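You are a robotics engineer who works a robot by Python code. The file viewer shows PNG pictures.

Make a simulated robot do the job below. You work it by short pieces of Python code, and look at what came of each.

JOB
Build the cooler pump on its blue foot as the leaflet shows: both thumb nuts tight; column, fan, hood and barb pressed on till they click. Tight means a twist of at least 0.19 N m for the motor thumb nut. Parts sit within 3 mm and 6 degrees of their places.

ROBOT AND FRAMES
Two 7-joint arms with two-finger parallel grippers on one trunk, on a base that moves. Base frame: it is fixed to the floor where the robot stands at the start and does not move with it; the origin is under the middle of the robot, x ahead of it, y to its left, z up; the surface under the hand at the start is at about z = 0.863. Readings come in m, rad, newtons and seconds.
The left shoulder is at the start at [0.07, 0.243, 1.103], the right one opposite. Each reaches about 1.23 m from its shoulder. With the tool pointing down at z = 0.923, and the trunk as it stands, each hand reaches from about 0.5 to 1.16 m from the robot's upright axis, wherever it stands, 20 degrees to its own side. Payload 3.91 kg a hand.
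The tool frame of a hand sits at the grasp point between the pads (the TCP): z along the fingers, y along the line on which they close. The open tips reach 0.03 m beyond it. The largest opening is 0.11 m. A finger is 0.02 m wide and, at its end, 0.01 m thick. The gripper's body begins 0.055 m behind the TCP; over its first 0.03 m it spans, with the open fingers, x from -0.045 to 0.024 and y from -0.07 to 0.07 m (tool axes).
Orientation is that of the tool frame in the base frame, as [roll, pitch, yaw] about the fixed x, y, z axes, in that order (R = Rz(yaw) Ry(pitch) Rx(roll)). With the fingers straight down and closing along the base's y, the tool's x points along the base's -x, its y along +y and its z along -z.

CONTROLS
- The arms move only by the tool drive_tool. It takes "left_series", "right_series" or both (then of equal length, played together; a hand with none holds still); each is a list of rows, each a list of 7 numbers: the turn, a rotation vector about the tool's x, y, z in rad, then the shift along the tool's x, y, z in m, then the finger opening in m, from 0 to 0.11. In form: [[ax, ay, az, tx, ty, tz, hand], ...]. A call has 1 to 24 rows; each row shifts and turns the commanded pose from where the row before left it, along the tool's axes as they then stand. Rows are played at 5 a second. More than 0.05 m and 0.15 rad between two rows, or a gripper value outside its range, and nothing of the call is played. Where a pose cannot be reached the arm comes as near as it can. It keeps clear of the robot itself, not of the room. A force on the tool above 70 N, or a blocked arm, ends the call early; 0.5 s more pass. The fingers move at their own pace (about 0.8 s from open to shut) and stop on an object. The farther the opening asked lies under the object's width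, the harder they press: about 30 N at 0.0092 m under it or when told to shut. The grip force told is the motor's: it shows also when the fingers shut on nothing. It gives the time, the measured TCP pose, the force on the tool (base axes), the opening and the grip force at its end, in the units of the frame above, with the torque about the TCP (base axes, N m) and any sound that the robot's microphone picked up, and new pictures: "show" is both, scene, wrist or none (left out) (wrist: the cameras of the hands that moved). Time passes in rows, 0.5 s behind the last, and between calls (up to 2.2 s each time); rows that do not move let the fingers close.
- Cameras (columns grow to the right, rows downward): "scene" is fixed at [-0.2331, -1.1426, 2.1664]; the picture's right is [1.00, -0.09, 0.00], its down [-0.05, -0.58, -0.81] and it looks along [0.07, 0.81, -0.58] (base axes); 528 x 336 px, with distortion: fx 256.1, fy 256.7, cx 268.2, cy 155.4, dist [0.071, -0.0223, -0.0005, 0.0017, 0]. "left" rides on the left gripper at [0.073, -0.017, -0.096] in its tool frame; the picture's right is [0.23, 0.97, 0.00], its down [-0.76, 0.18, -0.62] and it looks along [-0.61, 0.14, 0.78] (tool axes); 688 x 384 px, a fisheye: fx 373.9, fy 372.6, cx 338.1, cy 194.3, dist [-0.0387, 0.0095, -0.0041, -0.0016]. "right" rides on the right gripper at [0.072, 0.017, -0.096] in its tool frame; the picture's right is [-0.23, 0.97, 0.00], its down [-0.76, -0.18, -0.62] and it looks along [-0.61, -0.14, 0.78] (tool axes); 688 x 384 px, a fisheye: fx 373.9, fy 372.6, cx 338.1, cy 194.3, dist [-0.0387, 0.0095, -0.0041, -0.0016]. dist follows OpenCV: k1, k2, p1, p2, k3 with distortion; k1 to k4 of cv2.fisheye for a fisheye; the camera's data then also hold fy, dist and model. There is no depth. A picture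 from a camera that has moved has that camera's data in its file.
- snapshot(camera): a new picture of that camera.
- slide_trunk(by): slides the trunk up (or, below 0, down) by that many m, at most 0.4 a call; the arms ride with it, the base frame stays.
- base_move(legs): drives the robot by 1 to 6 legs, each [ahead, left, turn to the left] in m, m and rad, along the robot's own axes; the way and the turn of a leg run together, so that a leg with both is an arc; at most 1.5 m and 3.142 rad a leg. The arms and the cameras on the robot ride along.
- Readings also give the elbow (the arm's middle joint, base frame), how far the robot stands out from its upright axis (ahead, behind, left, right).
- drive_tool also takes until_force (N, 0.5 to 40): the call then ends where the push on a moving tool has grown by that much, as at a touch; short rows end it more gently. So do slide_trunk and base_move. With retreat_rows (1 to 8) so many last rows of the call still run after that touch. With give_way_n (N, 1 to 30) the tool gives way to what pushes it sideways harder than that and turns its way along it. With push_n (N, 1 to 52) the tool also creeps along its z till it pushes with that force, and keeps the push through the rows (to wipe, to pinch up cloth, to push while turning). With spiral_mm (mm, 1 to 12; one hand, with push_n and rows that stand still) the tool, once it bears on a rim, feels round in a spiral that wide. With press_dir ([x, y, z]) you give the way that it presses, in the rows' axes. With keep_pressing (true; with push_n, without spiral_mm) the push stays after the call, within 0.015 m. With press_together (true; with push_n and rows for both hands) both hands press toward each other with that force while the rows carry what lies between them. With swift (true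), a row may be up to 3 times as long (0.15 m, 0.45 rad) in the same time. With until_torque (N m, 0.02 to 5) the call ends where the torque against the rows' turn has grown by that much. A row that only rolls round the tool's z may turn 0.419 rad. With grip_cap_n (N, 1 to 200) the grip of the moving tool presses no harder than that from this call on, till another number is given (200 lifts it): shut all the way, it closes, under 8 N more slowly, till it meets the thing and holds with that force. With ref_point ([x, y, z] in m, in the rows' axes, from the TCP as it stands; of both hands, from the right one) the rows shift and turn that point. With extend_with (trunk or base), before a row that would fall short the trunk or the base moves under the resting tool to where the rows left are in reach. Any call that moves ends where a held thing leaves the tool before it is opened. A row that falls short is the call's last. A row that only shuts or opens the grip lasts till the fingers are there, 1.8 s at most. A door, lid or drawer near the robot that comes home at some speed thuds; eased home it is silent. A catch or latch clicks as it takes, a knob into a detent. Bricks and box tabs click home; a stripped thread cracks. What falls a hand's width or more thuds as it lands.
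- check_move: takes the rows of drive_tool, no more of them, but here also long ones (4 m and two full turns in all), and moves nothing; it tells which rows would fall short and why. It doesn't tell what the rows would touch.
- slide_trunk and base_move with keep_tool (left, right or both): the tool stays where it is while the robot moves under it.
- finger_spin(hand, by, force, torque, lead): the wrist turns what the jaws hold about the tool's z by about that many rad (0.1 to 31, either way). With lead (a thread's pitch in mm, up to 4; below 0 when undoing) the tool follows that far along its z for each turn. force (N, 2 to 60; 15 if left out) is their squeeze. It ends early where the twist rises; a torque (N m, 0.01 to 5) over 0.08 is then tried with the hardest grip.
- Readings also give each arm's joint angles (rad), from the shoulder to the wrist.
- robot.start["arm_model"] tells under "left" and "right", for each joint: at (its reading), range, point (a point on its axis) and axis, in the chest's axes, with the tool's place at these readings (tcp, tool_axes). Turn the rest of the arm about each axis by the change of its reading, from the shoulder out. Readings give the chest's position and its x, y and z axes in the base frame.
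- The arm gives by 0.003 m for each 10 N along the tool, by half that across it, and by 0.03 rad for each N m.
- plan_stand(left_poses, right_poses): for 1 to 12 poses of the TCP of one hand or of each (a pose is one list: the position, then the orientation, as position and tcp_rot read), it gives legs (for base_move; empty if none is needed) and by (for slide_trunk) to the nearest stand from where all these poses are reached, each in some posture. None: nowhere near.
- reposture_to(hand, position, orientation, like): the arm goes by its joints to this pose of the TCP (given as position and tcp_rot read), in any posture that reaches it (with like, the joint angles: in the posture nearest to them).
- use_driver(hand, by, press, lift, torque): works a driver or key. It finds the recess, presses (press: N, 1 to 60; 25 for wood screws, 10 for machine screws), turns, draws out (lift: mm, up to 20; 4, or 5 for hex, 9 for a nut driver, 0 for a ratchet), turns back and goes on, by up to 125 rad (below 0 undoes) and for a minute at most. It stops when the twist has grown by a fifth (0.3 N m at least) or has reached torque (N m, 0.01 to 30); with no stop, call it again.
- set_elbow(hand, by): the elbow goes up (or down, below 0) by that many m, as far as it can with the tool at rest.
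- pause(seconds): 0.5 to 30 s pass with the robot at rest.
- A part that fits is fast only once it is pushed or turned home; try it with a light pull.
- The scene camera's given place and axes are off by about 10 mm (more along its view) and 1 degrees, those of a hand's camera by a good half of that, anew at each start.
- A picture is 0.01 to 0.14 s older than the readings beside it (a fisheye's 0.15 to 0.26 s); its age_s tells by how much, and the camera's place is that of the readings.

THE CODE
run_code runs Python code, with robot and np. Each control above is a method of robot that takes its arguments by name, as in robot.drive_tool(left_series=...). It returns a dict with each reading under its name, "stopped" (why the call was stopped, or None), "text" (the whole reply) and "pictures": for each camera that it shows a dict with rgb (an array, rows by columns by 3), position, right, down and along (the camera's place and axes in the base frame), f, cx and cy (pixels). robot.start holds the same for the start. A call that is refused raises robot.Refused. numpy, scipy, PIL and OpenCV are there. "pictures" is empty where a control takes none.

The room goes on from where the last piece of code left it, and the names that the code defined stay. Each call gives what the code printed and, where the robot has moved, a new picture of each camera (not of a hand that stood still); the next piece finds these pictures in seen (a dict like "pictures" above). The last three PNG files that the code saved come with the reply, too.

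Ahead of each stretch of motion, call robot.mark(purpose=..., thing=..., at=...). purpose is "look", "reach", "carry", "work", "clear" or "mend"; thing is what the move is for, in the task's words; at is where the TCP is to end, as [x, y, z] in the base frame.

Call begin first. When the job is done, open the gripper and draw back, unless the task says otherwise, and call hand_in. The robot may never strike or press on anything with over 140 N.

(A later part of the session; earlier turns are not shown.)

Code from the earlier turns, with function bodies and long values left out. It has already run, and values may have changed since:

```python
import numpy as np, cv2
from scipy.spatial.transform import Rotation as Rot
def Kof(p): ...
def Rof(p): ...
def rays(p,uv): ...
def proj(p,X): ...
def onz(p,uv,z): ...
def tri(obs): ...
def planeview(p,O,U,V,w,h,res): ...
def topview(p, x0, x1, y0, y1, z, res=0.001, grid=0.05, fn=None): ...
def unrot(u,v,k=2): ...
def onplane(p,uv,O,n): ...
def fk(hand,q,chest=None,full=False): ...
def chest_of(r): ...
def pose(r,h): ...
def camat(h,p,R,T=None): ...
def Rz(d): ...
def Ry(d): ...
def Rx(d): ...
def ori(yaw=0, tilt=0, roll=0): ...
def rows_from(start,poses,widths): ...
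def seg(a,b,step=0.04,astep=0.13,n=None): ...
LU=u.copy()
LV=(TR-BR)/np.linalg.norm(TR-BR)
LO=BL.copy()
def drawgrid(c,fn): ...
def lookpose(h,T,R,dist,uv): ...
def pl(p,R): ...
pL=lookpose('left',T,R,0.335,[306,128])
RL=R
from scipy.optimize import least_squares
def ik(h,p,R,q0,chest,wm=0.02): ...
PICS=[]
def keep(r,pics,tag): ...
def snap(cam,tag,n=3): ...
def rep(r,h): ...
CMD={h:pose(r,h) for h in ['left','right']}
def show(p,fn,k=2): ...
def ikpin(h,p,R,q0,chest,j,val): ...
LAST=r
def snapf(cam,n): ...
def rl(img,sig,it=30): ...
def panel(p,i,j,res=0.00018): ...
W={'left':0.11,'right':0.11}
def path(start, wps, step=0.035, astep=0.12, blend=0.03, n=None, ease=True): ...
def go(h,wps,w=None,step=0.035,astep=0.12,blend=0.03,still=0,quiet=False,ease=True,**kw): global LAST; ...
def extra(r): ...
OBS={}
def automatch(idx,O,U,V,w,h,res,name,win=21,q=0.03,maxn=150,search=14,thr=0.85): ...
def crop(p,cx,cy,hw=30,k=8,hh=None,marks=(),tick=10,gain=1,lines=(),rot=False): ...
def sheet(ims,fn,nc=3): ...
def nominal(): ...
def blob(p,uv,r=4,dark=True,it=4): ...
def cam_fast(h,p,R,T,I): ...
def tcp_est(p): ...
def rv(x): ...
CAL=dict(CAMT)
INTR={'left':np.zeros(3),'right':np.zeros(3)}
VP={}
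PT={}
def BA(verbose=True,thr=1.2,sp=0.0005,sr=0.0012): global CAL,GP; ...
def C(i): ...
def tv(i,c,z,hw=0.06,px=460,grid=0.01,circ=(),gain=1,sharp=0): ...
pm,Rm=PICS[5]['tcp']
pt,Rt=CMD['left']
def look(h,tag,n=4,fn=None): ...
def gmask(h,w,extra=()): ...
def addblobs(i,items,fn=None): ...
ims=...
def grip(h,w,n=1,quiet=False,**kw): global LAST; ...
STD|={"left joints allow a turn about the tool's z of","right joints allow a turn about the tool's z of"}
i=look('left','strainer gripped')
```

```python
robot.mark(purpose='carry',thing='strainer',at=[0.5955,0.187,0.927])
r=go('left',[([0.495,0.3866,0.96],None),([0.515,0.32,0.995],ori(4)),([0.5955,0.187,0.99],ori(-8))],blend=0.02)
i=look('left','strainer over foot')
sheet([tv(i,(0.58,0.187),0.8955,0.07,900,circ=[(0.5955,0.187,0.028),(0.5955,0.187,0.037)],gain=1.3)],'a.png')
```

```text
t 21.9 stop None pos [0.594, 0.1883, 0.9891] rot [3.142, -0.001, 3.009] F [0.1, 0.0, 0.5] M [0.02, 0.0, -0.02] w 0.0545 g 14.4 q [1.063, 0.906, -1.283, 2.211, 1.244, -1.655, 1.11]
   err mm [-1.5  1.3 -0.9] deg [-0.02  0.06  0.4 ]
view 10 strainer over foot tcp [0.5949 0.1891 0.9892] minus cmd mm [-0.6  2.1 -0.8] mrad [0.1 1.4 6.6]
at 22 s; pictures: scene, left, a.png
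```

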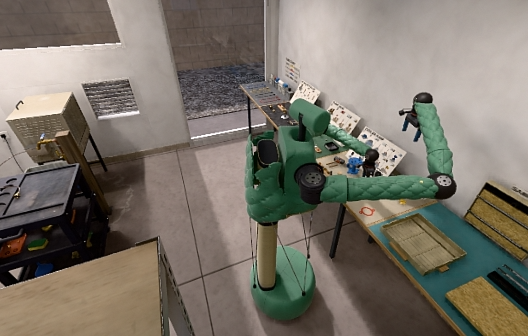

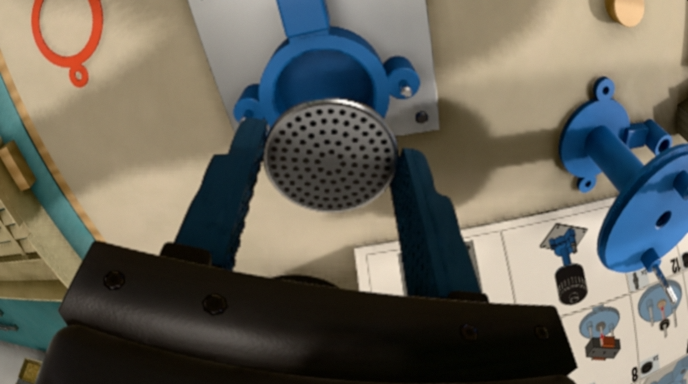

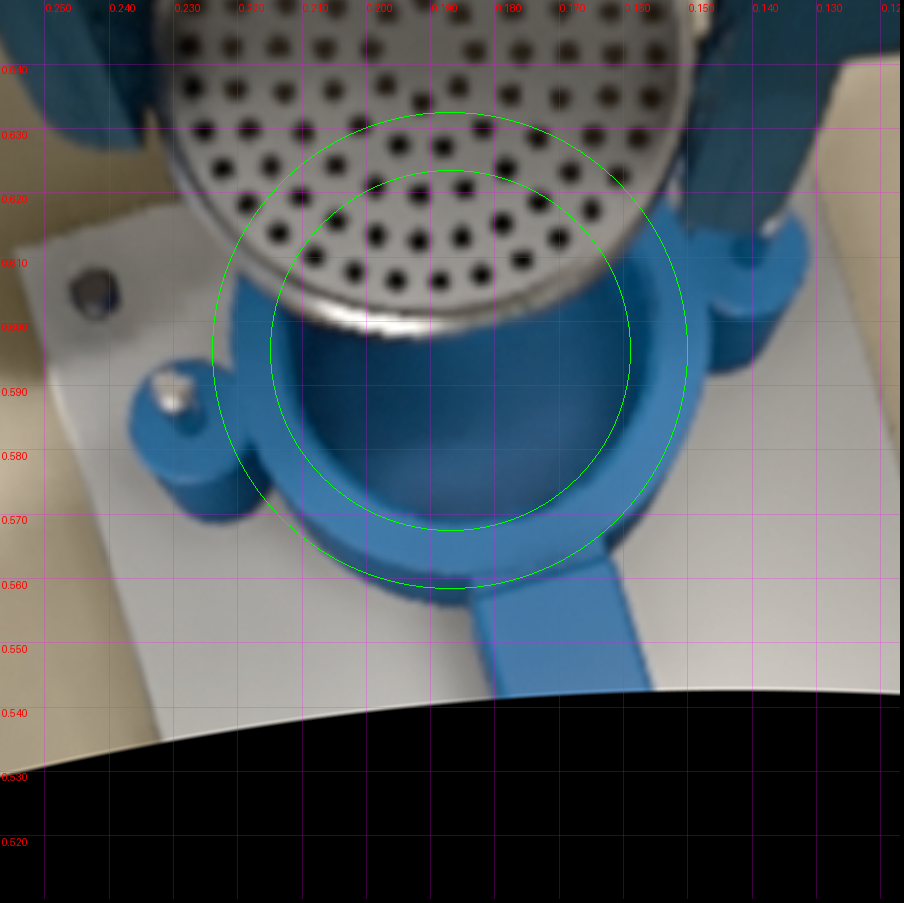

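```python
def circ3(c,r,a=None,R=None):
    a=np.linspace(0,2*np.pi,73) if a is None else a
    X=np.stack([r*np.cos(a),r*np.sin(a),0*a],1)
    return np.asarray(c)+(X if R is None else X@R.T)
PICS[10]['mask']=gmask('left',0.0545,[circ3([0,0,0.027],0.031)]); PICS[9]['mask']=PICS[10]['mask']
ims=addblobs(10,[('ear_n',None,6),('pl_bl',None,8),('col_c',None,10),('ear_f',(586,184),4),('gk_far',(79,75),5,False)])+addblobs(9,[('ear_n',None,7),('pl_bl',None,8),('pl_fl',None,9),('st_l',None,7),('sl_peg',(626,18),5,False)])+addblobs(7,[('sl_peg',(392,49),4,False),('gk_far',(8,235),3,False)])+addblobs(4,[('gk_far',(29,36),2.5,False)])
sheet(ims,'a.png',7)
for n in [n for n in OBS if n.startswith('lf')]: del OBS[n]
print(automatch([5,10,1,2,3,4],LO+0.32*LV-0.02*LU+[-0.004,0,0],LU,-LV,0.46,0.34,0.0008,'lf',search=18))
BA()
for n in ['str','ear_n','ear_f','col_out','st_c','st_r','st_l','pl_bl','pl_fl','pl_fr','bush','col_c','gk_far','sl_peg','ft_out']: print(n,PT[n])
```

```text
257
n 552 rms 0.16078434077493411
left t [ 0.0815 -0.0153 -0.1013] d [ 0.0097  0.0015 -0.0049  0.0008 -0.0044  0.005   0.0001 -0.0539  0.3679] 
   sd [0.0007 0.0002 0.0011 0.0016 0.0019 0.0015 0.0009 0.6688 0.5236] 
   grip [ 0.6  0.2  0.5 -0.6  0.2 -0.5 -0.8  0.4 -0.2  0.   0.   0.3 -0.2 -0.2  0.   0.1]
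right t [ 0.0726  0.0152 -0.0948] d [ 0.0002 -0.0012  0.0006 -0.0014 -0.0081 -0.0043  0.0011  0.1606  0.1809] 
   sd [0.0006 0.0002 0.0011 0.0021 0.0025 0.0019 0.0014 0.8282 0.7758] 
   grip [-0.3 -0.1  0.   0.3  0.7  0.5  0.1 -0.2 -0.  -0.  -0.1  0.2  0.  -0.3 -0.2 -0. ]
g [ 0.0003  0.0096  0.0557  0.0289  0.0239  0.0455 -0.0654  0.024   0.0249 -0.0654] [0.0005 0.0001 0.0004 0.0013]
1 start 170 [ 0.1 -0.  -0.7  0.3  0.7 -0.4]
2 start 205 [-0.2  0.2 -0.3 -0.3  0.6  0.3]
3 up 182 [-0.1  0.3  0.  -0.5  0.   0.5]
4 up 291 [-0.6 -0.4  0.7  0.4  0.8 -1.2]
5 leaflet 302 [ 0.4 -0.  -0.3 -0.3 -0.9 -0.2]
7 tray 97 [ 1.5  1.1  0.2 -0.6 -3.7  1. ]
8 over strainer 6 [ 0.1 -0.2  0.7 -0.5 -0.3  0.4]
9 strainer gripped 5 [-0.1 -0.2 -0.  -0.1  0.1 -0. ]
10 strainer over foot 41 [-0.5 -0.5 -0.2  0.9  0.7 -0.3]
str (array([0.4954, 0.3871, 0.8789]), np.float64(0.27823259206305523))
ear_n (array([0.5674, 0.3945, 0.8684]), np.float64(0.13411691184710406))
Traceback (most recent call last):
  File "code21", line 12, in <module>
    for n in ['str','ear_n','ear_f','col_out','st_c','st_r','st_l','pl_bl','pl_fl','pl_fr','bush','col_c','gk_far','sl_peg','ft_out']: print(n,PT[n])
                                                                                                                                               ~~^^^
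KeyError: 'ear_f'
at 22 s; pictures: a.png
```

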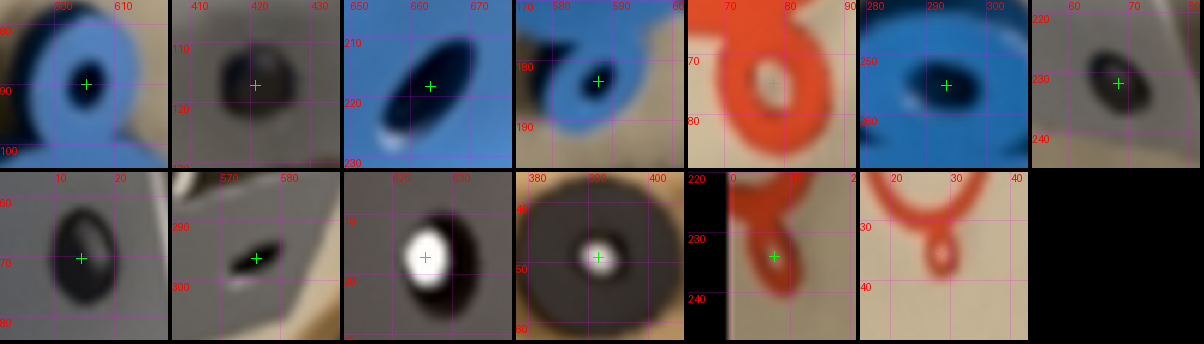

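```python
from scipy.ndimage import map_coordinates, gaussian_filter1d
def edges(c,cen,r,arcs,sr=4,da=3,sign=0,R=None):
    out=[]; img=c['rgb'].astype(np.float32); t=np.arange(-sr-1,sr+1.01,0.1)
    for a0,a1 in arcs:
        a=np.radians(np.arange(a0,a1+.01,da)); P=proj(c,circ3(cen,r,a,R)); Tg=proj(c,circ3(cen,r,a+0.01,R))-P; O=proj(c,circ3(cen,r*1.02,a,R))-P
        N=np.stack([-Tg[:,1],Tg[:,0]],1); N/=np.linalg.norm(N,axis=1)[:,None]; N*=np.sign((N*O).sum(1))[:,None]
        for p_,n_ in zip(P,N):
            q=p_+t[:,None]*n_
            if q.min()<1 or q[:,0].max()>686 or q[:,1].max()>382: continue
            v=np.stack([map_coordinates(img[...,k],[q[:,1],q[:,0]],order=1) for k in range(3)],1)
            g=gaussian_filter1d(v,6,axis=0,order=1); g=np.linalg.norm(g,axis=1) if sign==0 else sign*g.sum(1)
            k=g[10:-10].argmax()+10
            if 10<k<len(t)-11: out.append(q[k])
    return np.array(out).reshape(-1,2)
def fitcirc(views,cen,r,fixz=False,fixr=False,sr=4,sign=0,fn=None,da=3,k=6,gain=1.3):
    x=np.r_[cen,r]; x0=x.copy(); cams=[(C(v) if isinstance(v,int) else v,a) for v,a in views]
    for it in range(3):
        E=[edges(c,x[:3],x[3],a,sr if it==0 else min(sr,2),da,sign) for c,a in cams]
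        def f(x):
            o=[]
            for (c,_),e in zip(cams,E):
                if not len(e): continue
                g=lambda e: np.linalg.norm(onz(c,e,x[2]).reshape(-1,3)[:,:2]-x[:2],axis=1)-x[3]
                d=g(e); o.append(d/np.hypot(g(e+[.1,0])-d,g(e+[0,.1])-d)*0.1)
            return np.r_[np.concatenate(o),(x[2]-x0[2])*(1e7 if fixz else 0),(x[3]-x0[3])*(1e7 if fixr else 0)]
        so=least_squares(f,x,loss='soft_l1',f_scale=0.4,x_scale=0.001); x=so.x
    if fn:
        ims=[]
        for (c,_),e in zip(cams,E):
            L=proj(c,circ3(x[:3],x[3])); hw=int(np.ptp(L,axis=0).max()/2+10); ims.append(crop(c,*L.mean(0),hw,max(2,int(230/hw)),lines=[L],gain=gain,rot=True))
        sheet(ims,fn)
    print('circle',x,'n',[len(e) for e in E],'rms px',np.sqrt((so.fun**2).mean()).round(2))
    return x
def CT(i):
    p=PICS[i]; c=cam_fast(p['cam'],np.zeros(3),np.eye(3),CAL,INTR[p['cam']]); c['rgb']=p['rgb']; return c
x=fitcirc([(10,[(90,280)]),(8,[(-30,80),(130,180)]),(2,[(-30,80),(120,190)]),(4,[(-60,80),(120,260)])],[0.5975,0.184,0.893],0.028,fn='a.png',sign=1)
x=fitcirc([(10,[(90,280)])],x[:3],0.028,fixz=True,sign=1)
x=fitcirc([(CT(10),[(100,260)])],[0,0,0.027],0.0272,fixr=True)
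print(onz(CT(10),[329,162.4],0.0262),onz(CT(10),[329,162.4],0.028))
sheet([crop(PICS[10],330,160,25,10),crop(PICS[9],330,160,25,10)],'b.png')
```

```text
circle [0.5977 0.1839 0.8918 0.029 ] n [64, 54, 61, 94] rms px 0.44
circle [0.5973 0.1837 0.8918 0.0288] n [64] rms px 0.57
circle [-0.0064  0.0008  0.0319  0.0272] n [53] rms px 0.29
[-0.0026 -0.0002  0.0262] [-0.0038  0.0001  0.028 ]
at 22 s; pictures: a.png, b.png
```

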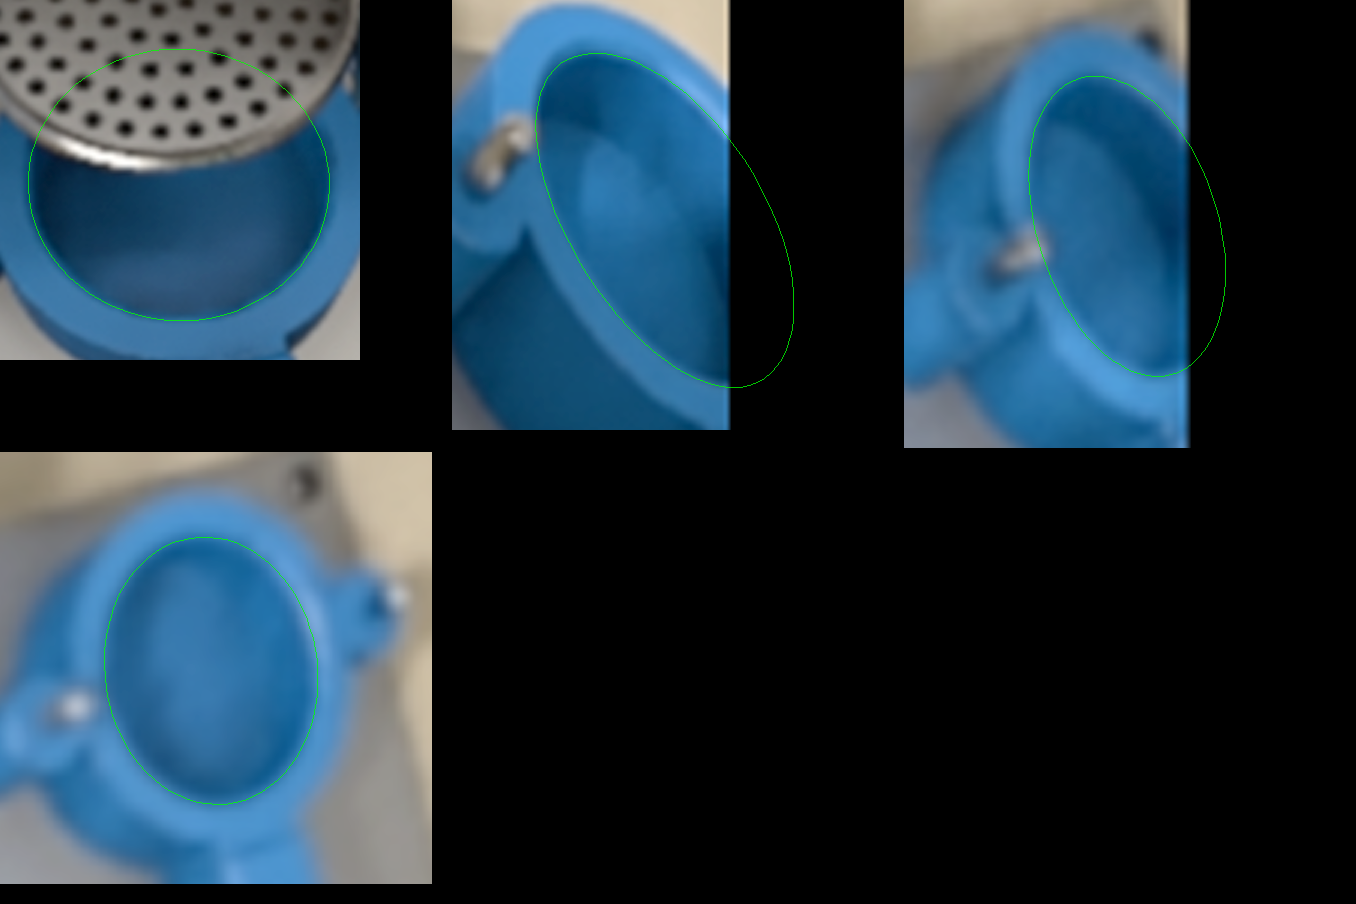

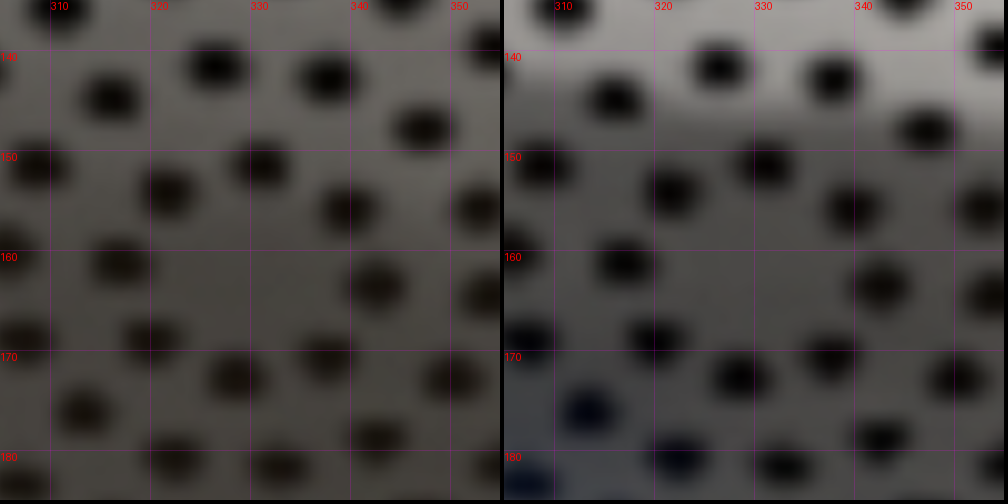

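```python
OBS['str'][9]=np.array([329,162.2])
r=go('left',[([0.5966,0.1826,0.937],None)],step=0.02)
i=look('left','strainer near foot')
ims=addblobs(i,[('ear_n',None,6),('pl_bl',None,9),('gk_far',None,5,False)],'b.png')
BA(False); print(PT['str'],VP[9][1].T@(PT['str'][0]-VP[9][0]),VP[i][0])
x=fitcirc([(i,[(110,240)])],[0.5975,0.1838,0.8925],0.029,fixz=True,fixr=True,sign=1)
p,R=VP[i]; sc_=p+R@[-0.0018,-0.0002,0.026]; print(sc_)
sheet([tv(i,(0.58,0.187),0.8925,0.07,900,circ=[(0.5975,0.1838,0.0375),(*sc_[:2],0.0272)],gain=1.5)],'a.png')
```

```text
t 23.2 stop None pos [0.5979, 0.1829, 0.9359] rot [3.142, -0.001, 3.007] F [0.1, -0.1, -0.6] M [0.0, 0.01, 0.03] w 0.0545 g 14.2 q [1.004, 0.888, -1.316, 2.168, 1.162, -1.604, 1.093]
   err mm [ 1.3  0.3 -1.1] deg [-0.02  0.06  0.29]
view 11 strainer near foot tcp [0.5975 0.1834 0.9361] minus cmd mm [ 0.9  0.8 -0.9] mrad [0.5 0.5 5. ]
(array([0.4957, 0.3871, 0.8793]), np.float64(0.580679576466848)) [-0.0018 -0.0002  0.0252] [0.5973 0.183  0.9364]
circle [0.5975 0.1841 0.8925 0.029 ] n [44] rms px 0.77
[0.5991 0.1826 0.9104]
at 23 s; pictures: scene, left, b.png, a.png
```

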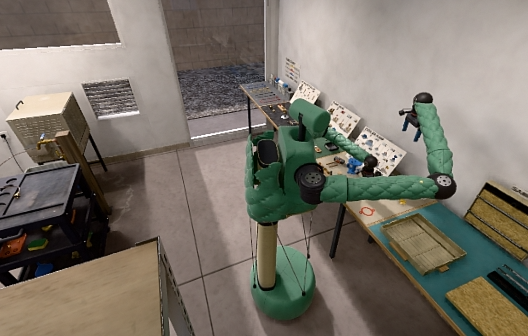

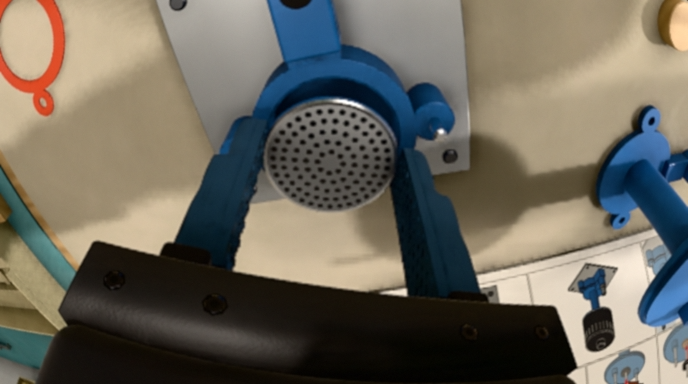

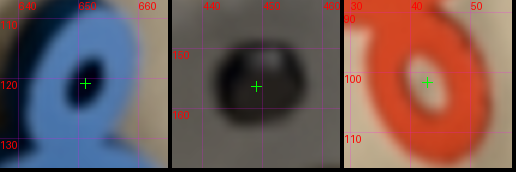

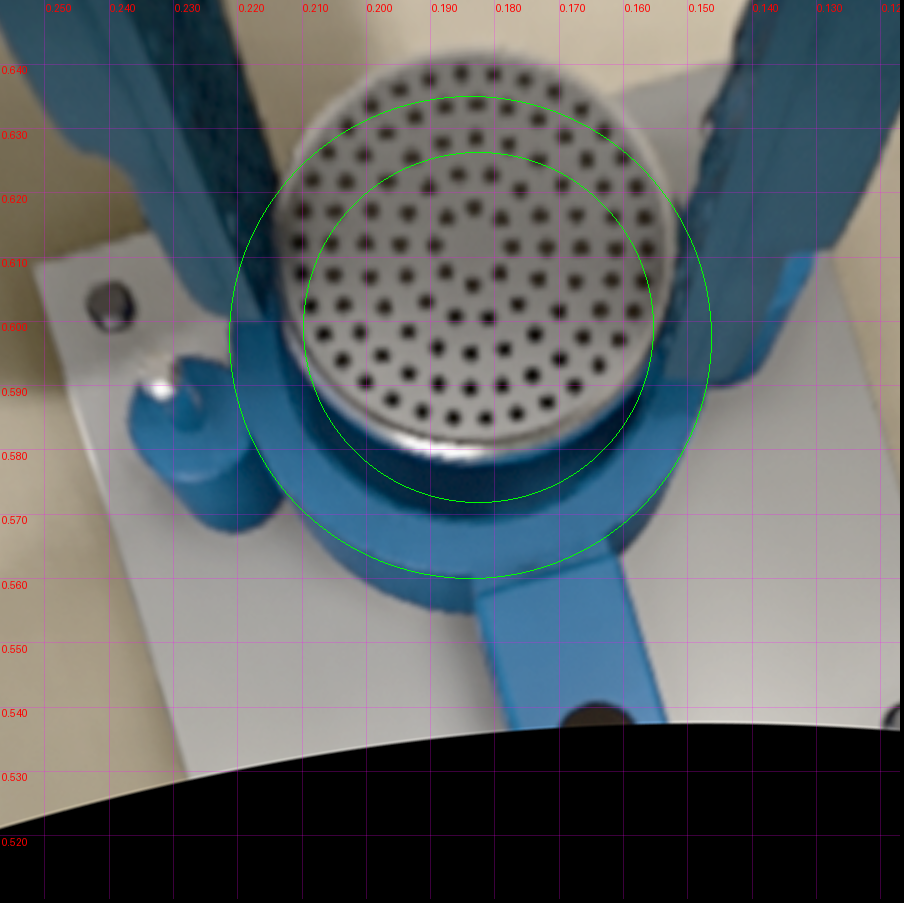

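```python
r=go('left',[([0.5952,0.1839,0.928],None),([0.5952,0.1839,0.9215],None)],step=0.004,blend=0.002,until_force=3)
print(r['text'])
i=look('left','strainer at rim')
x=fitcirc([(i,[(130,185),(215,260)])],[0.5975,0.1838,0.8925],0.0375,fixz=True,fixr=True,sign=-1)
p,R=tcp_est(PICS[i]); sc_=p+R@[-0.0018,-0.0002,0.026]; print(sc_)
sheet([tv(i,(0.59,0.184),0.8925,0.055,900,circ=[(0.5975,0.1838,0.0375)],gain=1.5)],'a.png')
```

```text
t 25.1 stop stopped in row 6 (left hand): the force on the tool changed by as much as was asked; the commanded pose now lies on the row's line, as far along as the tool got pos [0.5941, 0.1841, 0.9238] rot [3.142, -0.001, 3.009] F [-0.1, 0.2, 0.0] M [-0.01, -0.01, 0.0] w 0.0545 g 14.8 q [0.986, 0.888, -1.323, 2.161, 1.143, -1.588, 1.087]
   err mm [-1.1  0.2  2.3] deg [-0.02  0.06  0.4 ]
    stopped in row 6 (left hand) : the force on the tool changed by as much as was asked; the commanded pose now lies on the row's line, as far along as the tool got
time_s: 25.1
left_position: [0.5941, 0.1841, 0.9238]
left_tcp_rot: [3.142, -0.001, 3.009]
left_ft_force: [-0.1, 0.2, 0.0]
left_torque: [-0.01, -0.01, 0.0]
left_width: 0.0545
left_grip_force: 14.8
left_joint angles: [0.986, 0.888, -1.323, 2.161, 1.143, -1.588, 1.087]
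left_elbow: [0.3827, 0.6403, 1.1246]
right_position: [0.7251, 0.0869, 1.4093]
right_tcp_rot: [-3.137, 0.0, 3.141]
right_ft_force: [-0.6, -0.2, -0.4]
right_torque: [0.03, 0.02, -0.01]
right_width: 0.1097
right_grip_force: 0.0
right_joint angles: [1.688, 0.276, -1.175, 1.618, -1.435, 1.99, -1.751]
right_elbow: [0.5955, -0.356, 1.3975]
left joints allow a turn about the tool's z of: [4.189, -2.094]
trunk travel left (down, up): [-0.767, 0.173]
robot x, y, heading: [-0.0015, -0.0028, -0.001]
stands out: [0.778, 0.27, 0.729, 0.442]
chest position: [0.0126, 0.0038, 1.3218]
chest axes: [[1.0, 0.0, -0.01], [0.0, 1.0, -0.0024], [0.01, 0.0024, 0.9999]]
stopped in row 6 (left hand): the force on the tool changed by as much as was asked; the commanded pose now lies on the row's line, as far along as the tool got
view 12 strainer at rim tcp [0.5955 0.184  0.9239] minus cmd mm [ 1.4 -0.1  0.1] mrad [ 0.4 -0.4 -0.9]
circle [0.5977 0.183  0.8925 0.0375] n [31] rms px 0.66
[0.5972 0.1835 0.8979]
at 25 s; pictures: scene, left, a.png
```

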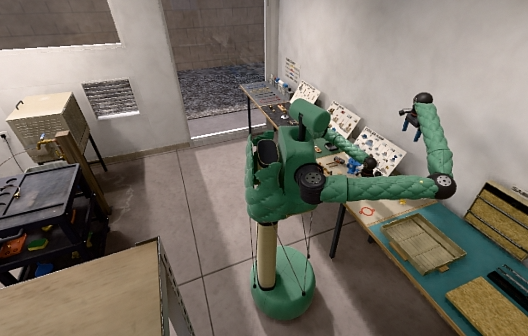

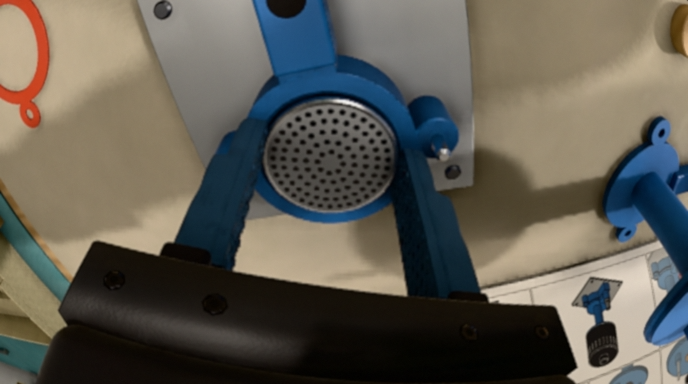

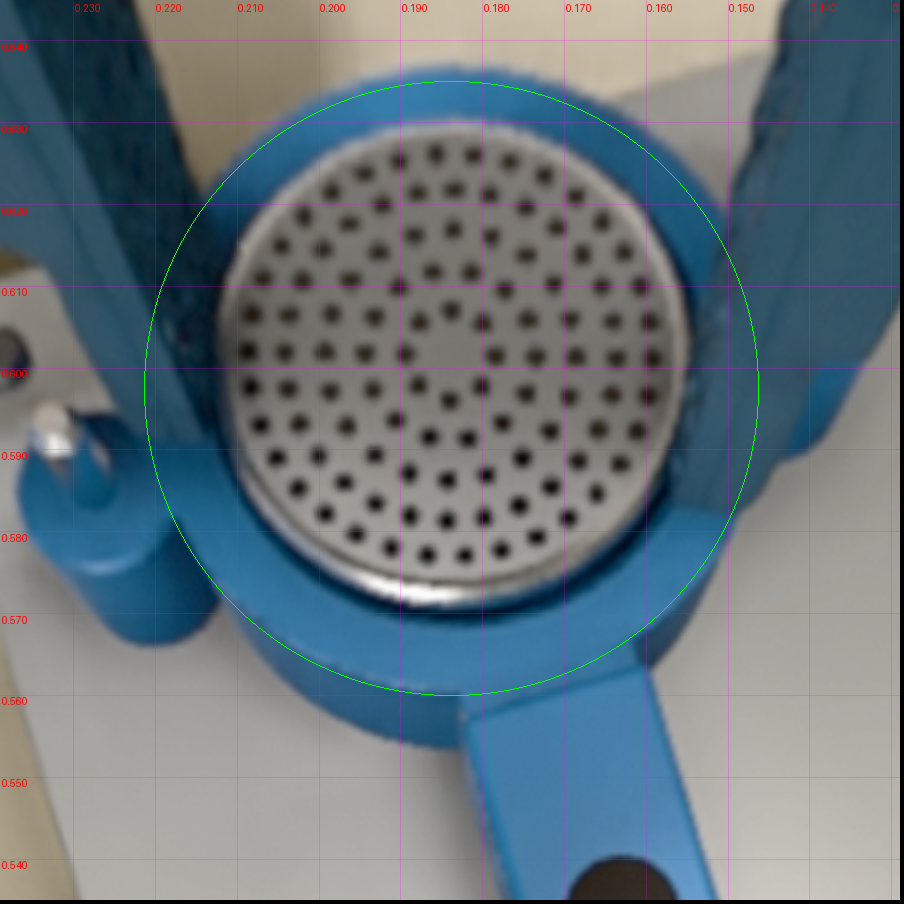

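```python
import re
CMD['left']=(np.array([0.5952,0.1839,0.924]),ori(-8))
def after_stop(h,r,start,part):
    m=re.search(r'row (\d+)',r['stopped']); p,R=pose(r,h)
    if m and "row's line" in r['stopped']:
        k=int(m.group(1)); pts=[start]+list(part); a,b=pts[k-1],pts[k]; d=b[0]-a[0]
        if np.linalg.norm(d)>1e-6:
            t=(p-a[0])@d/(d@d); return (a[0]+t*d,a[1]@rv(Rot.from_matrix(a[1].T@b[1]).as_rotvec()*np.clip(t,0,1)))
    return (p,R)
def go(h,wps,w=None,step=0.035,astep=0.12,blend=0.03,still=0,quiet=False,ease=True,**kw):
    global LAST
    wps=[(np.array(p,float),CMD[h][1] if R is None else R) for p,R in wps]
    ps=path(CMD[h],wps,step,astep,blend,ease=ease); ps+= [ps[-1]]*still
    if w is not None: W[h]=w
    while ps:
        part,ps=ps[:24],ps[24:]
        r=robot.drive_tool(**{h+'_series':rows_from(CMD[h],part,[W[h]]*len(part))},**kw); LAST=r
        if r['stopped']: CMD[h]=after_stop(h,r,CMD[h],part); break
        CMD[h]=part[-1]
    if not quiet:
        rep(r,h); p,R=pose(r,h); print('   err mm',((p-wps[-1][0])*1e3).round(1),'deg',np.degrees(Rot.from_matrix(R@wps[-1][1].T).as_rotvec()).round(2))
        extra(r)
    return r
def extra(r):
    for k in r:
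        if k not in STD and not k.startswith('stopped'): print('   ',k,':',r[k])
def go2(L,Rr,wl=None,wr=None,step=0.04,astep=0.13,blend=0.03,dry=False,**kw):
    global LAST
    wp={h:[(np.array(p,float),CMD[h][1] if R is None else R) for p,R in x] for h,x in (('left',L),('right',Rr))}
    n=max(len(path(CMD[h],wp[h],step,astep,blend)) for h in wp); assert n<=24,n
    ps={h:path(CMD[h],wp[h],step,astep,blend,n=n) for h in wp}
    print('rows',n,'min TCP gap',min(np.linalg.norm(a[0]-b[0]) for a,b in zip(ps['left'],ps['right'])))
    ww={'left':W['left'] if wl is None else wl,'right':W['right'] if wr is None else wr}
    rows={h+'_series':rows_from(CMD[h],ps[h],[ww[h]]*n) for h in wp}
    if dry: print(robot.check_move(**rows)['text']); return ps
    W.update(ww); r=robot.drive_tool(**rows,**kw); LAST=r
    for h in wp:
        CMD[h]=ps[h][-1] if not r['stopped'] else pose(r,h); rep(r,h)
    extra(r); return r
robot.mark(purpose='clear',thing='strainer',at=[0.5952,0.1839,0.924])
r=grip('left',0.062)
i=look('left','strainer in')
sheet([crop(PICS[i],330,150,110,6,hh=100,gain=1.5,rot=True)],'a.png')
```

```text
t 26.1 stop None pos [0.594, 0.1841, 0.9236] rot [-3.14, -0.003, 3.007] F [0.1, -0.9, 1.7] M [0.06, -0.03, -0.03] w 0.0619 g 0.0 q [0.986, 0.888, -1.323, 2.159, 1.145, -1.587, 1.086]
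    left_mean force : [0.06, -0.28, 0.94]
    right_mean force : [0.16, 0.11, -0.01]
view 13 strainer in tcp [0.5953 0.1839 0.9237] minus cmd mm [ 0.1  0.  -0.3] mrad [-1.1  2.4  5. ]
at 26 s; pictures: scene, left, a.png
```

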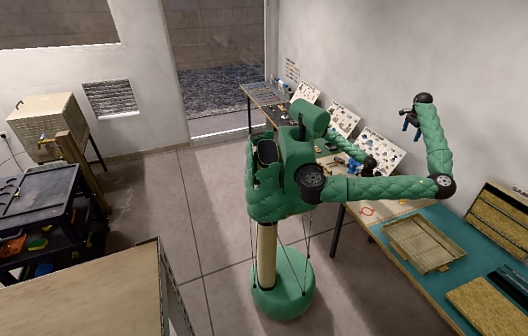

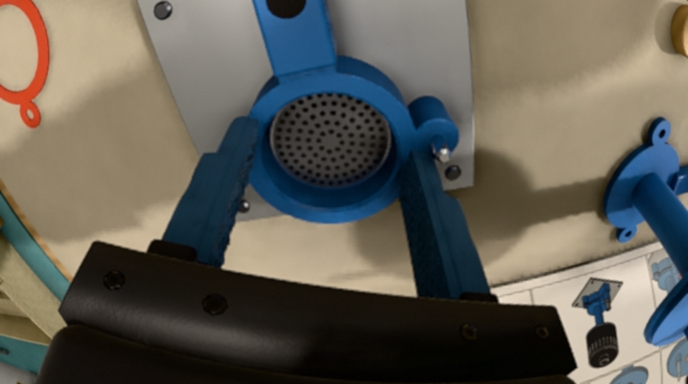

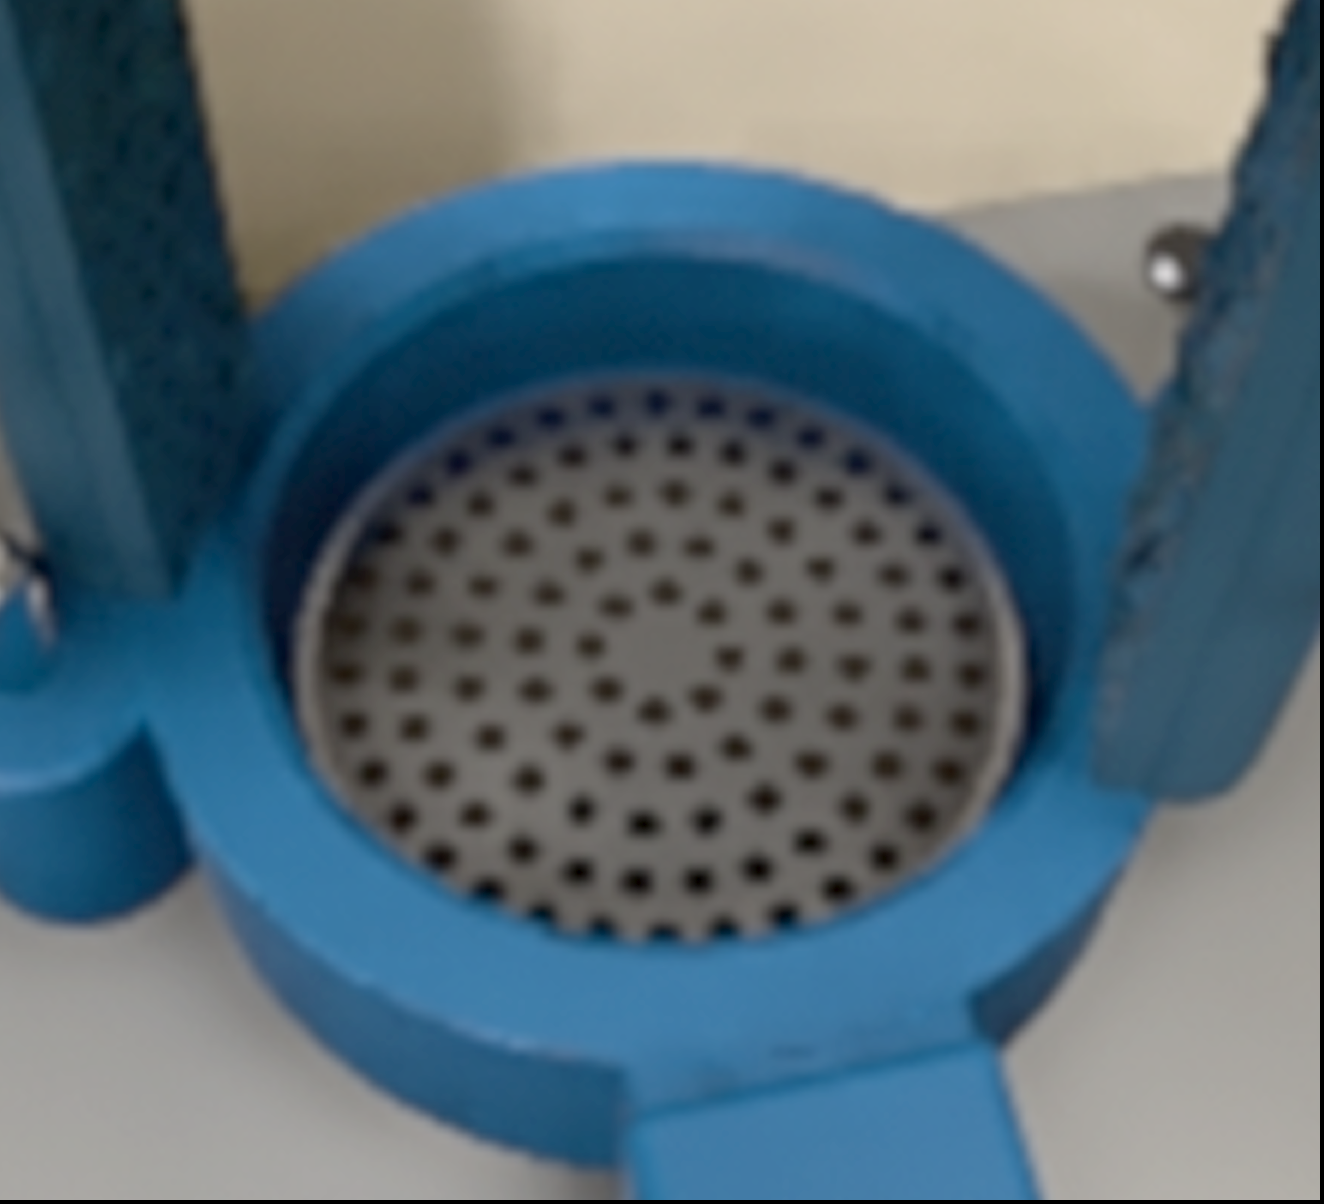

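```python
ims=addblobs(13,[('ear_n',None,6),('pl_bl',None,9),('pl_fr',None,11),('gk_far',None,5,False),('ear_f',(626,234),4)])+addblobs(11,[('ear_f',(620,218),4)])
OBS['pl_fr'][13]=np.array([163.0,10.0])
BA(False)
FO=fitcirc([(13,[(-50,50),(130,185),(215,260)]),(10,[(130,185),(215,270)]),(8,[(-30,60)])],[0.5977,0.1838,0.8935],0.0378,sr=3,fn='a.png')
def dots(i,c,z,r):
    P=[blob(PICS[i],uv,3.5) for uv in proj(C(i),circ3([*c,z],r,np.linspace(0,6.28,80)))]
    P=np.array([p for p in P if np.isfinite(p).all()]); X=onz(C(i),P,z); d=np.linalg.norm(X[:,:2]-c,axis=1); return P[abs(d-r)<0.0015],d[abs(d-r)<0.0015]
P,d=dots(8,PT['str'][0][:2],0.879,0.0235); r0=np.median(d); print(r0)
c0=onz(C(13),[330,141.5],0.877); P,d=dots(13,c0[:2],0.877,r0)
def f(x):
    n=np.array([x[3],x[4],1]); X=np.array([onplane(C(13),p,x[:3],n) for p in P]); return (np.linalg.norm(X-x[:3],axis=1)-r0)*1e3
print(least_squares(f,[*c0,0,0],loss='soft_l1',f_scale=0.1).x)
sheet([crop(PICS[1],382,195,35,6,gain=1.4),crop(PICS[3],373,140,40,6,gain=1.4),crop(PICS[4],66,215,35,6,gain=1.4),crop(PICS[5],35,190,25,8,gain=1.4),crop(PICS[1],392,262,20,10,gain=1.4)],'b.png')
```

```text
circle [0.5982 0.1834 0.8926 0.038 ] n [68, 36, 30] rms px 0.48
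0.023374160515235283
[ 0.5973  0.1838  0.8814  0.0336 -0.0034]
at 26 s; pictures: a.png, b.png
```

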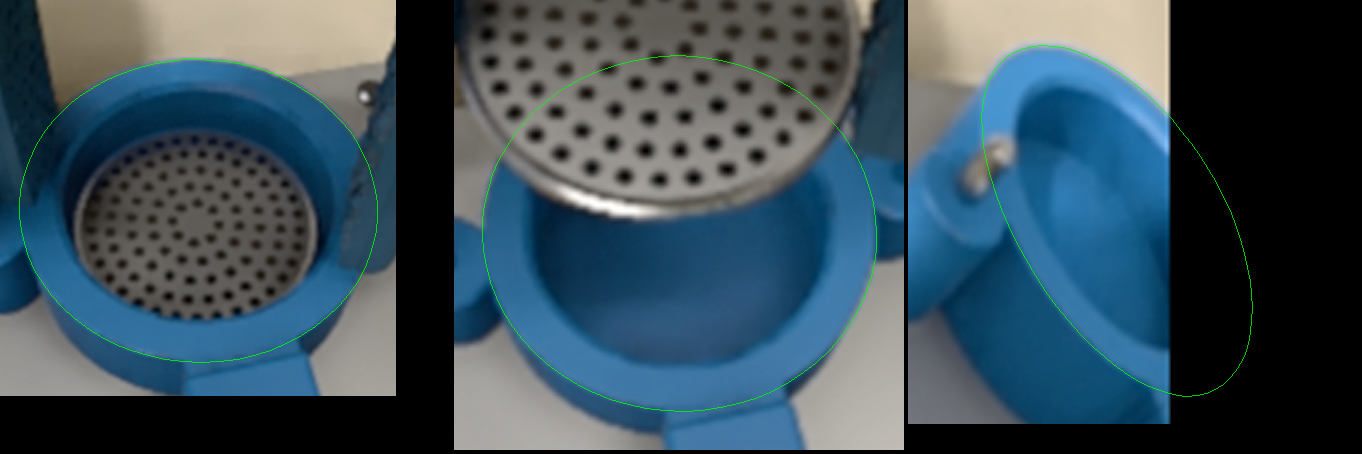

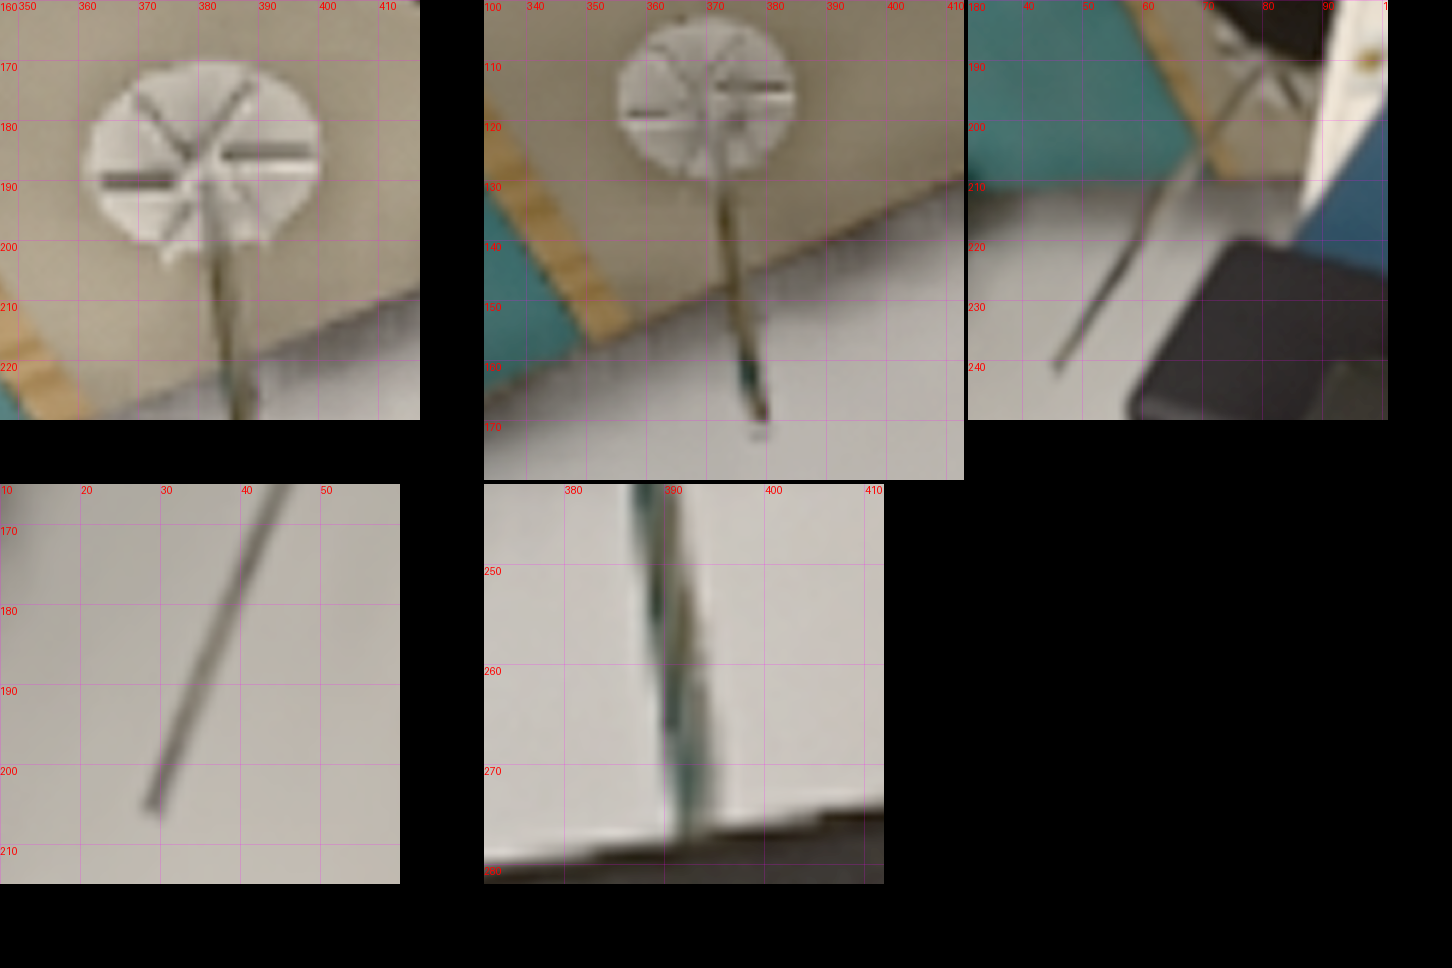

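```python
FC=np.array([0.5978,0.1837])
sheet([crop(PICS[k],*proj(C(k),[*FC,0.885])[0],45,7,lines=[proj(C(k),circ3([*FC,z],0.0283,np.linspace(a,a+0.5,10))) for z,a in ((0.878,0),(0.874,0.5),(0.878,-1),(0.874,-0.5))],gain=1.4,rot=True) for k in (8,2)],'a.png')
OBS['sh_top']={3:np.array([378.7,171.3]),4:np.array([45.3,242.0]),5:np.array([28.7,206.5])}
print(tri([(C(k),v) for k,v in OBS['sh_top'].items()]))
print(fitcirc([(1,[(70,290)]),(3,[(0,357)])],onz(C(1),[380.7,185.8],0.865),0.027,sr=3))
print(fitcirc([(1,[(70,290)])],onz(C(1),[380.7,185.8],0.865),0.027,sr=3,fixz=True))
print('fan',tri([(C(1),unrot(717,585)),(C(3),unrot(712,683))]))
print('knob',tri([(C(1),unrot(474,506)),(C(3),unrot(549,642))]))
print(PT['gk_far'],PT['ear_f'],PT['ear_n'],PT['col_c'],PT['col_out'])
sheet([tv(10,(0.545,0.0),0.865,0.07,600),tv(13,(0.545,0.0),0.865,0.07,600),crop(PICS[13],20,80,60,5,rot=True),crop(PICS[10],640,170,100,3,rot=True,gain=1.4)],'b.png',2)
```

```text
(array([0.9801, 0.0898, 1.0494]), [[0.4, 0.1], [-0.4, 0.1], [0.3, -0.5]])
circle [0.9805 0.0893 0.866  0.0281] n [67, 120] rms px 0.47
[0.9805 0.0893 0.866  0.0281]
circle [0.98   0.0894 0.865  0.0271] n [73] rms px 0.69
[0.98   0.0894 0.865  0.0271]
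fan (array([0.8164, 0.0534, 0.8804]), [[-0.2, -0.0], [0.2, 0.0]])
knob (array([0.8541, 0.1746, 0.955 ]), [[-0.3, 0.2], [0.2, -0.1]])
(array([ 0.5938, -0.005 ,  0.8643]), np.float64(0.2900035990540023)) (array([0.6552, 0.4205, 0.8687]), np.float64(0.15838148996392268)) (array([0.5673, 0.3945, 0.8685]), np.float64(0.3472611123399039)) (array([0.6111, 0.4085, 0.9661]), np.float64(0.23087221286480672)) (array([0.5915, 0.473 , 0.8899]), np.float64(0.1649860423726828))
at 26 s; pictures: a.png, b.png
```

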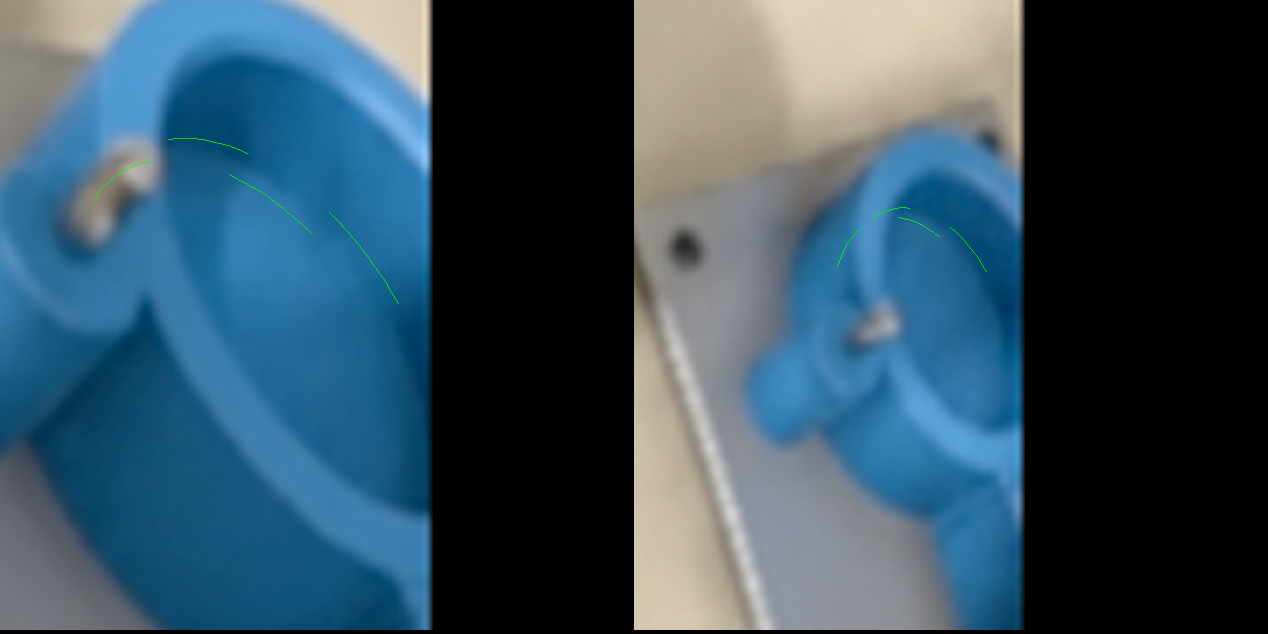

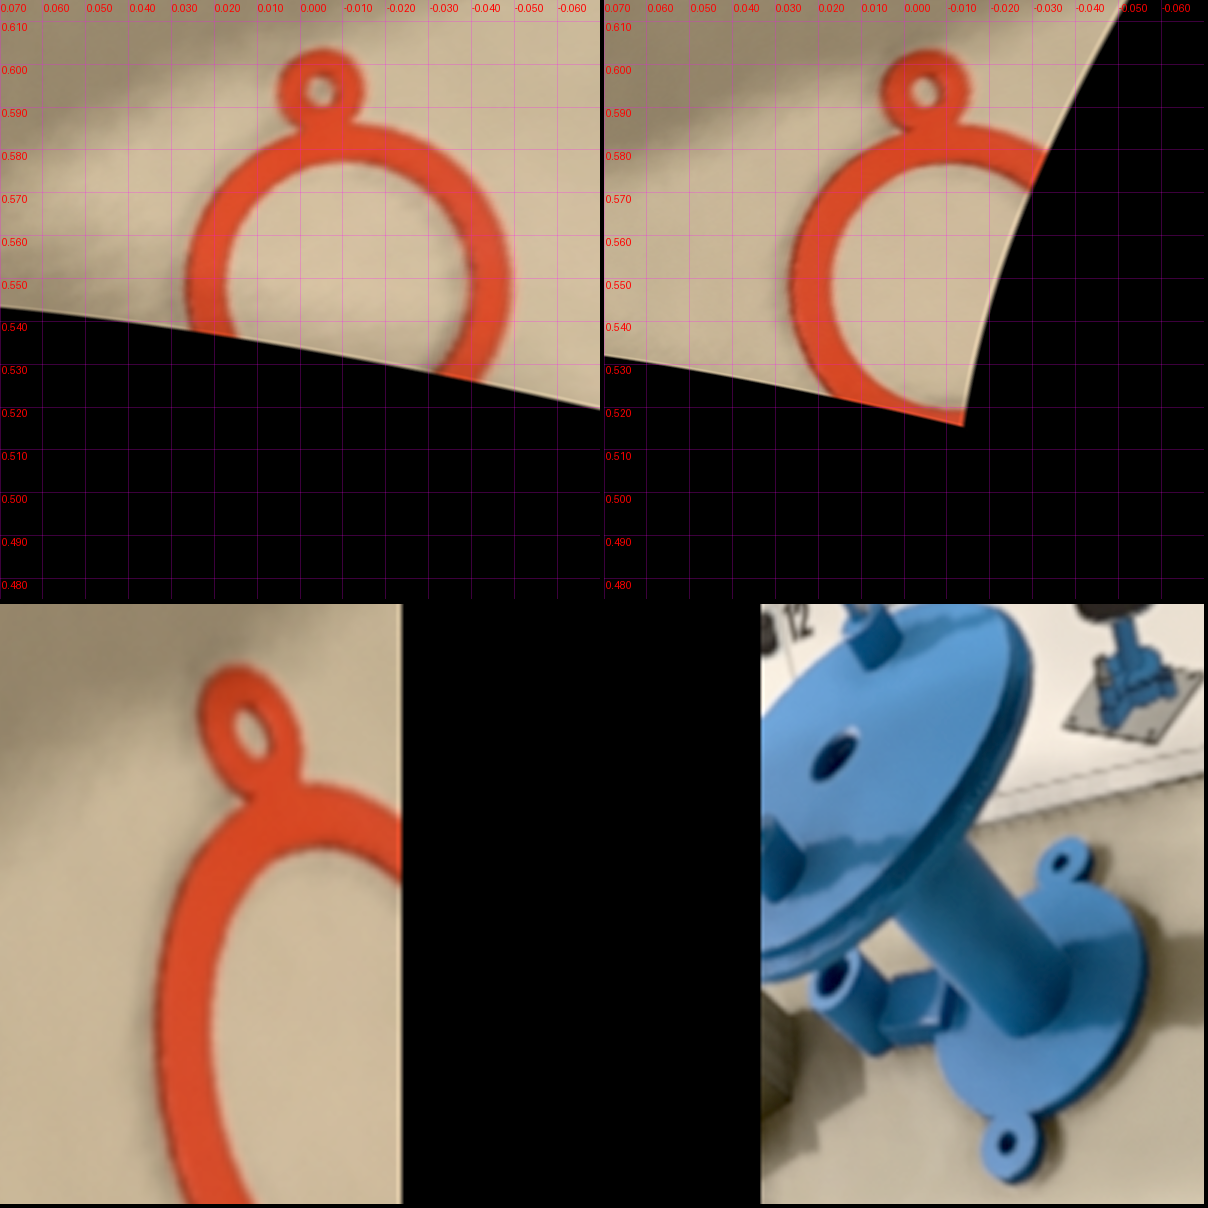

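```python
BD=np.array([np.cos(np.radians(17.4)),np.sin(np.radians(17.4)),0]); BU=np.array([BD[1],-BD[0],0])
SH=np.array([0.9802,0.0896,1.0494])
i=look('right','up2',10)
def hp(im): 
    g=np.log(im.astype(np.float32).mean(2)+5); return cv2.GaussianBlur(g,(0,0),2)-cv2.GaussianBlur(g,(0,0),8)
for d in np.arange(0.03,0.2,0.01):
    O=SH+d*BD-0.08*BU; O[2]=1.06
    A=[hp(planeview(C(k),O,BU,[0,0,-1],0.26,0.16,0.002))[12:-12,12:-12] for k in (1,i)]
    print(round(d,2),np.corrcoef(A[0].ravel(),A[1].ravel())[0,1].round(2),end='; ')
O=SH+0.08*BD-0.25*BU; O[2]=1.25
def st(im):
    g=im.astype(np.float32); m=np.median(g[g>30]); return np.clip((g-m)*3+128,0,255).astype(np.uint8)
sheet([st(planeview(C(k),O,BU,[0,0,-1],0.6,0.42,0.001)) for k in (1,i,4,5)],'a.png',2)
sc=snap('scene','sc2',4); sheet([crop(sc,380,150,70,9)],'b.png')
```

```text
view 14 up2 tcp [0.7249 0.0863 1.4097] minus cmd mm [0.5 0.5 0.2] mrad [-1.2 -0.2  1.3]
0.03 0.09; 0.04 0.26; 0.05 0.31; 0.06 0.29; 0.07 0.26; 0.08 0.23; 0.09 0.21; 0.1 0.16; 0.11 0.2; 0.12 0.22; 0.13 0.18; 0.14 0.18; 0.15 0.08; 0.16 -0.1; 0.17 -0.07; 0.18 -0.04; 0.19 -0.04;
at 26 s; pictures: a.png, b.png
```

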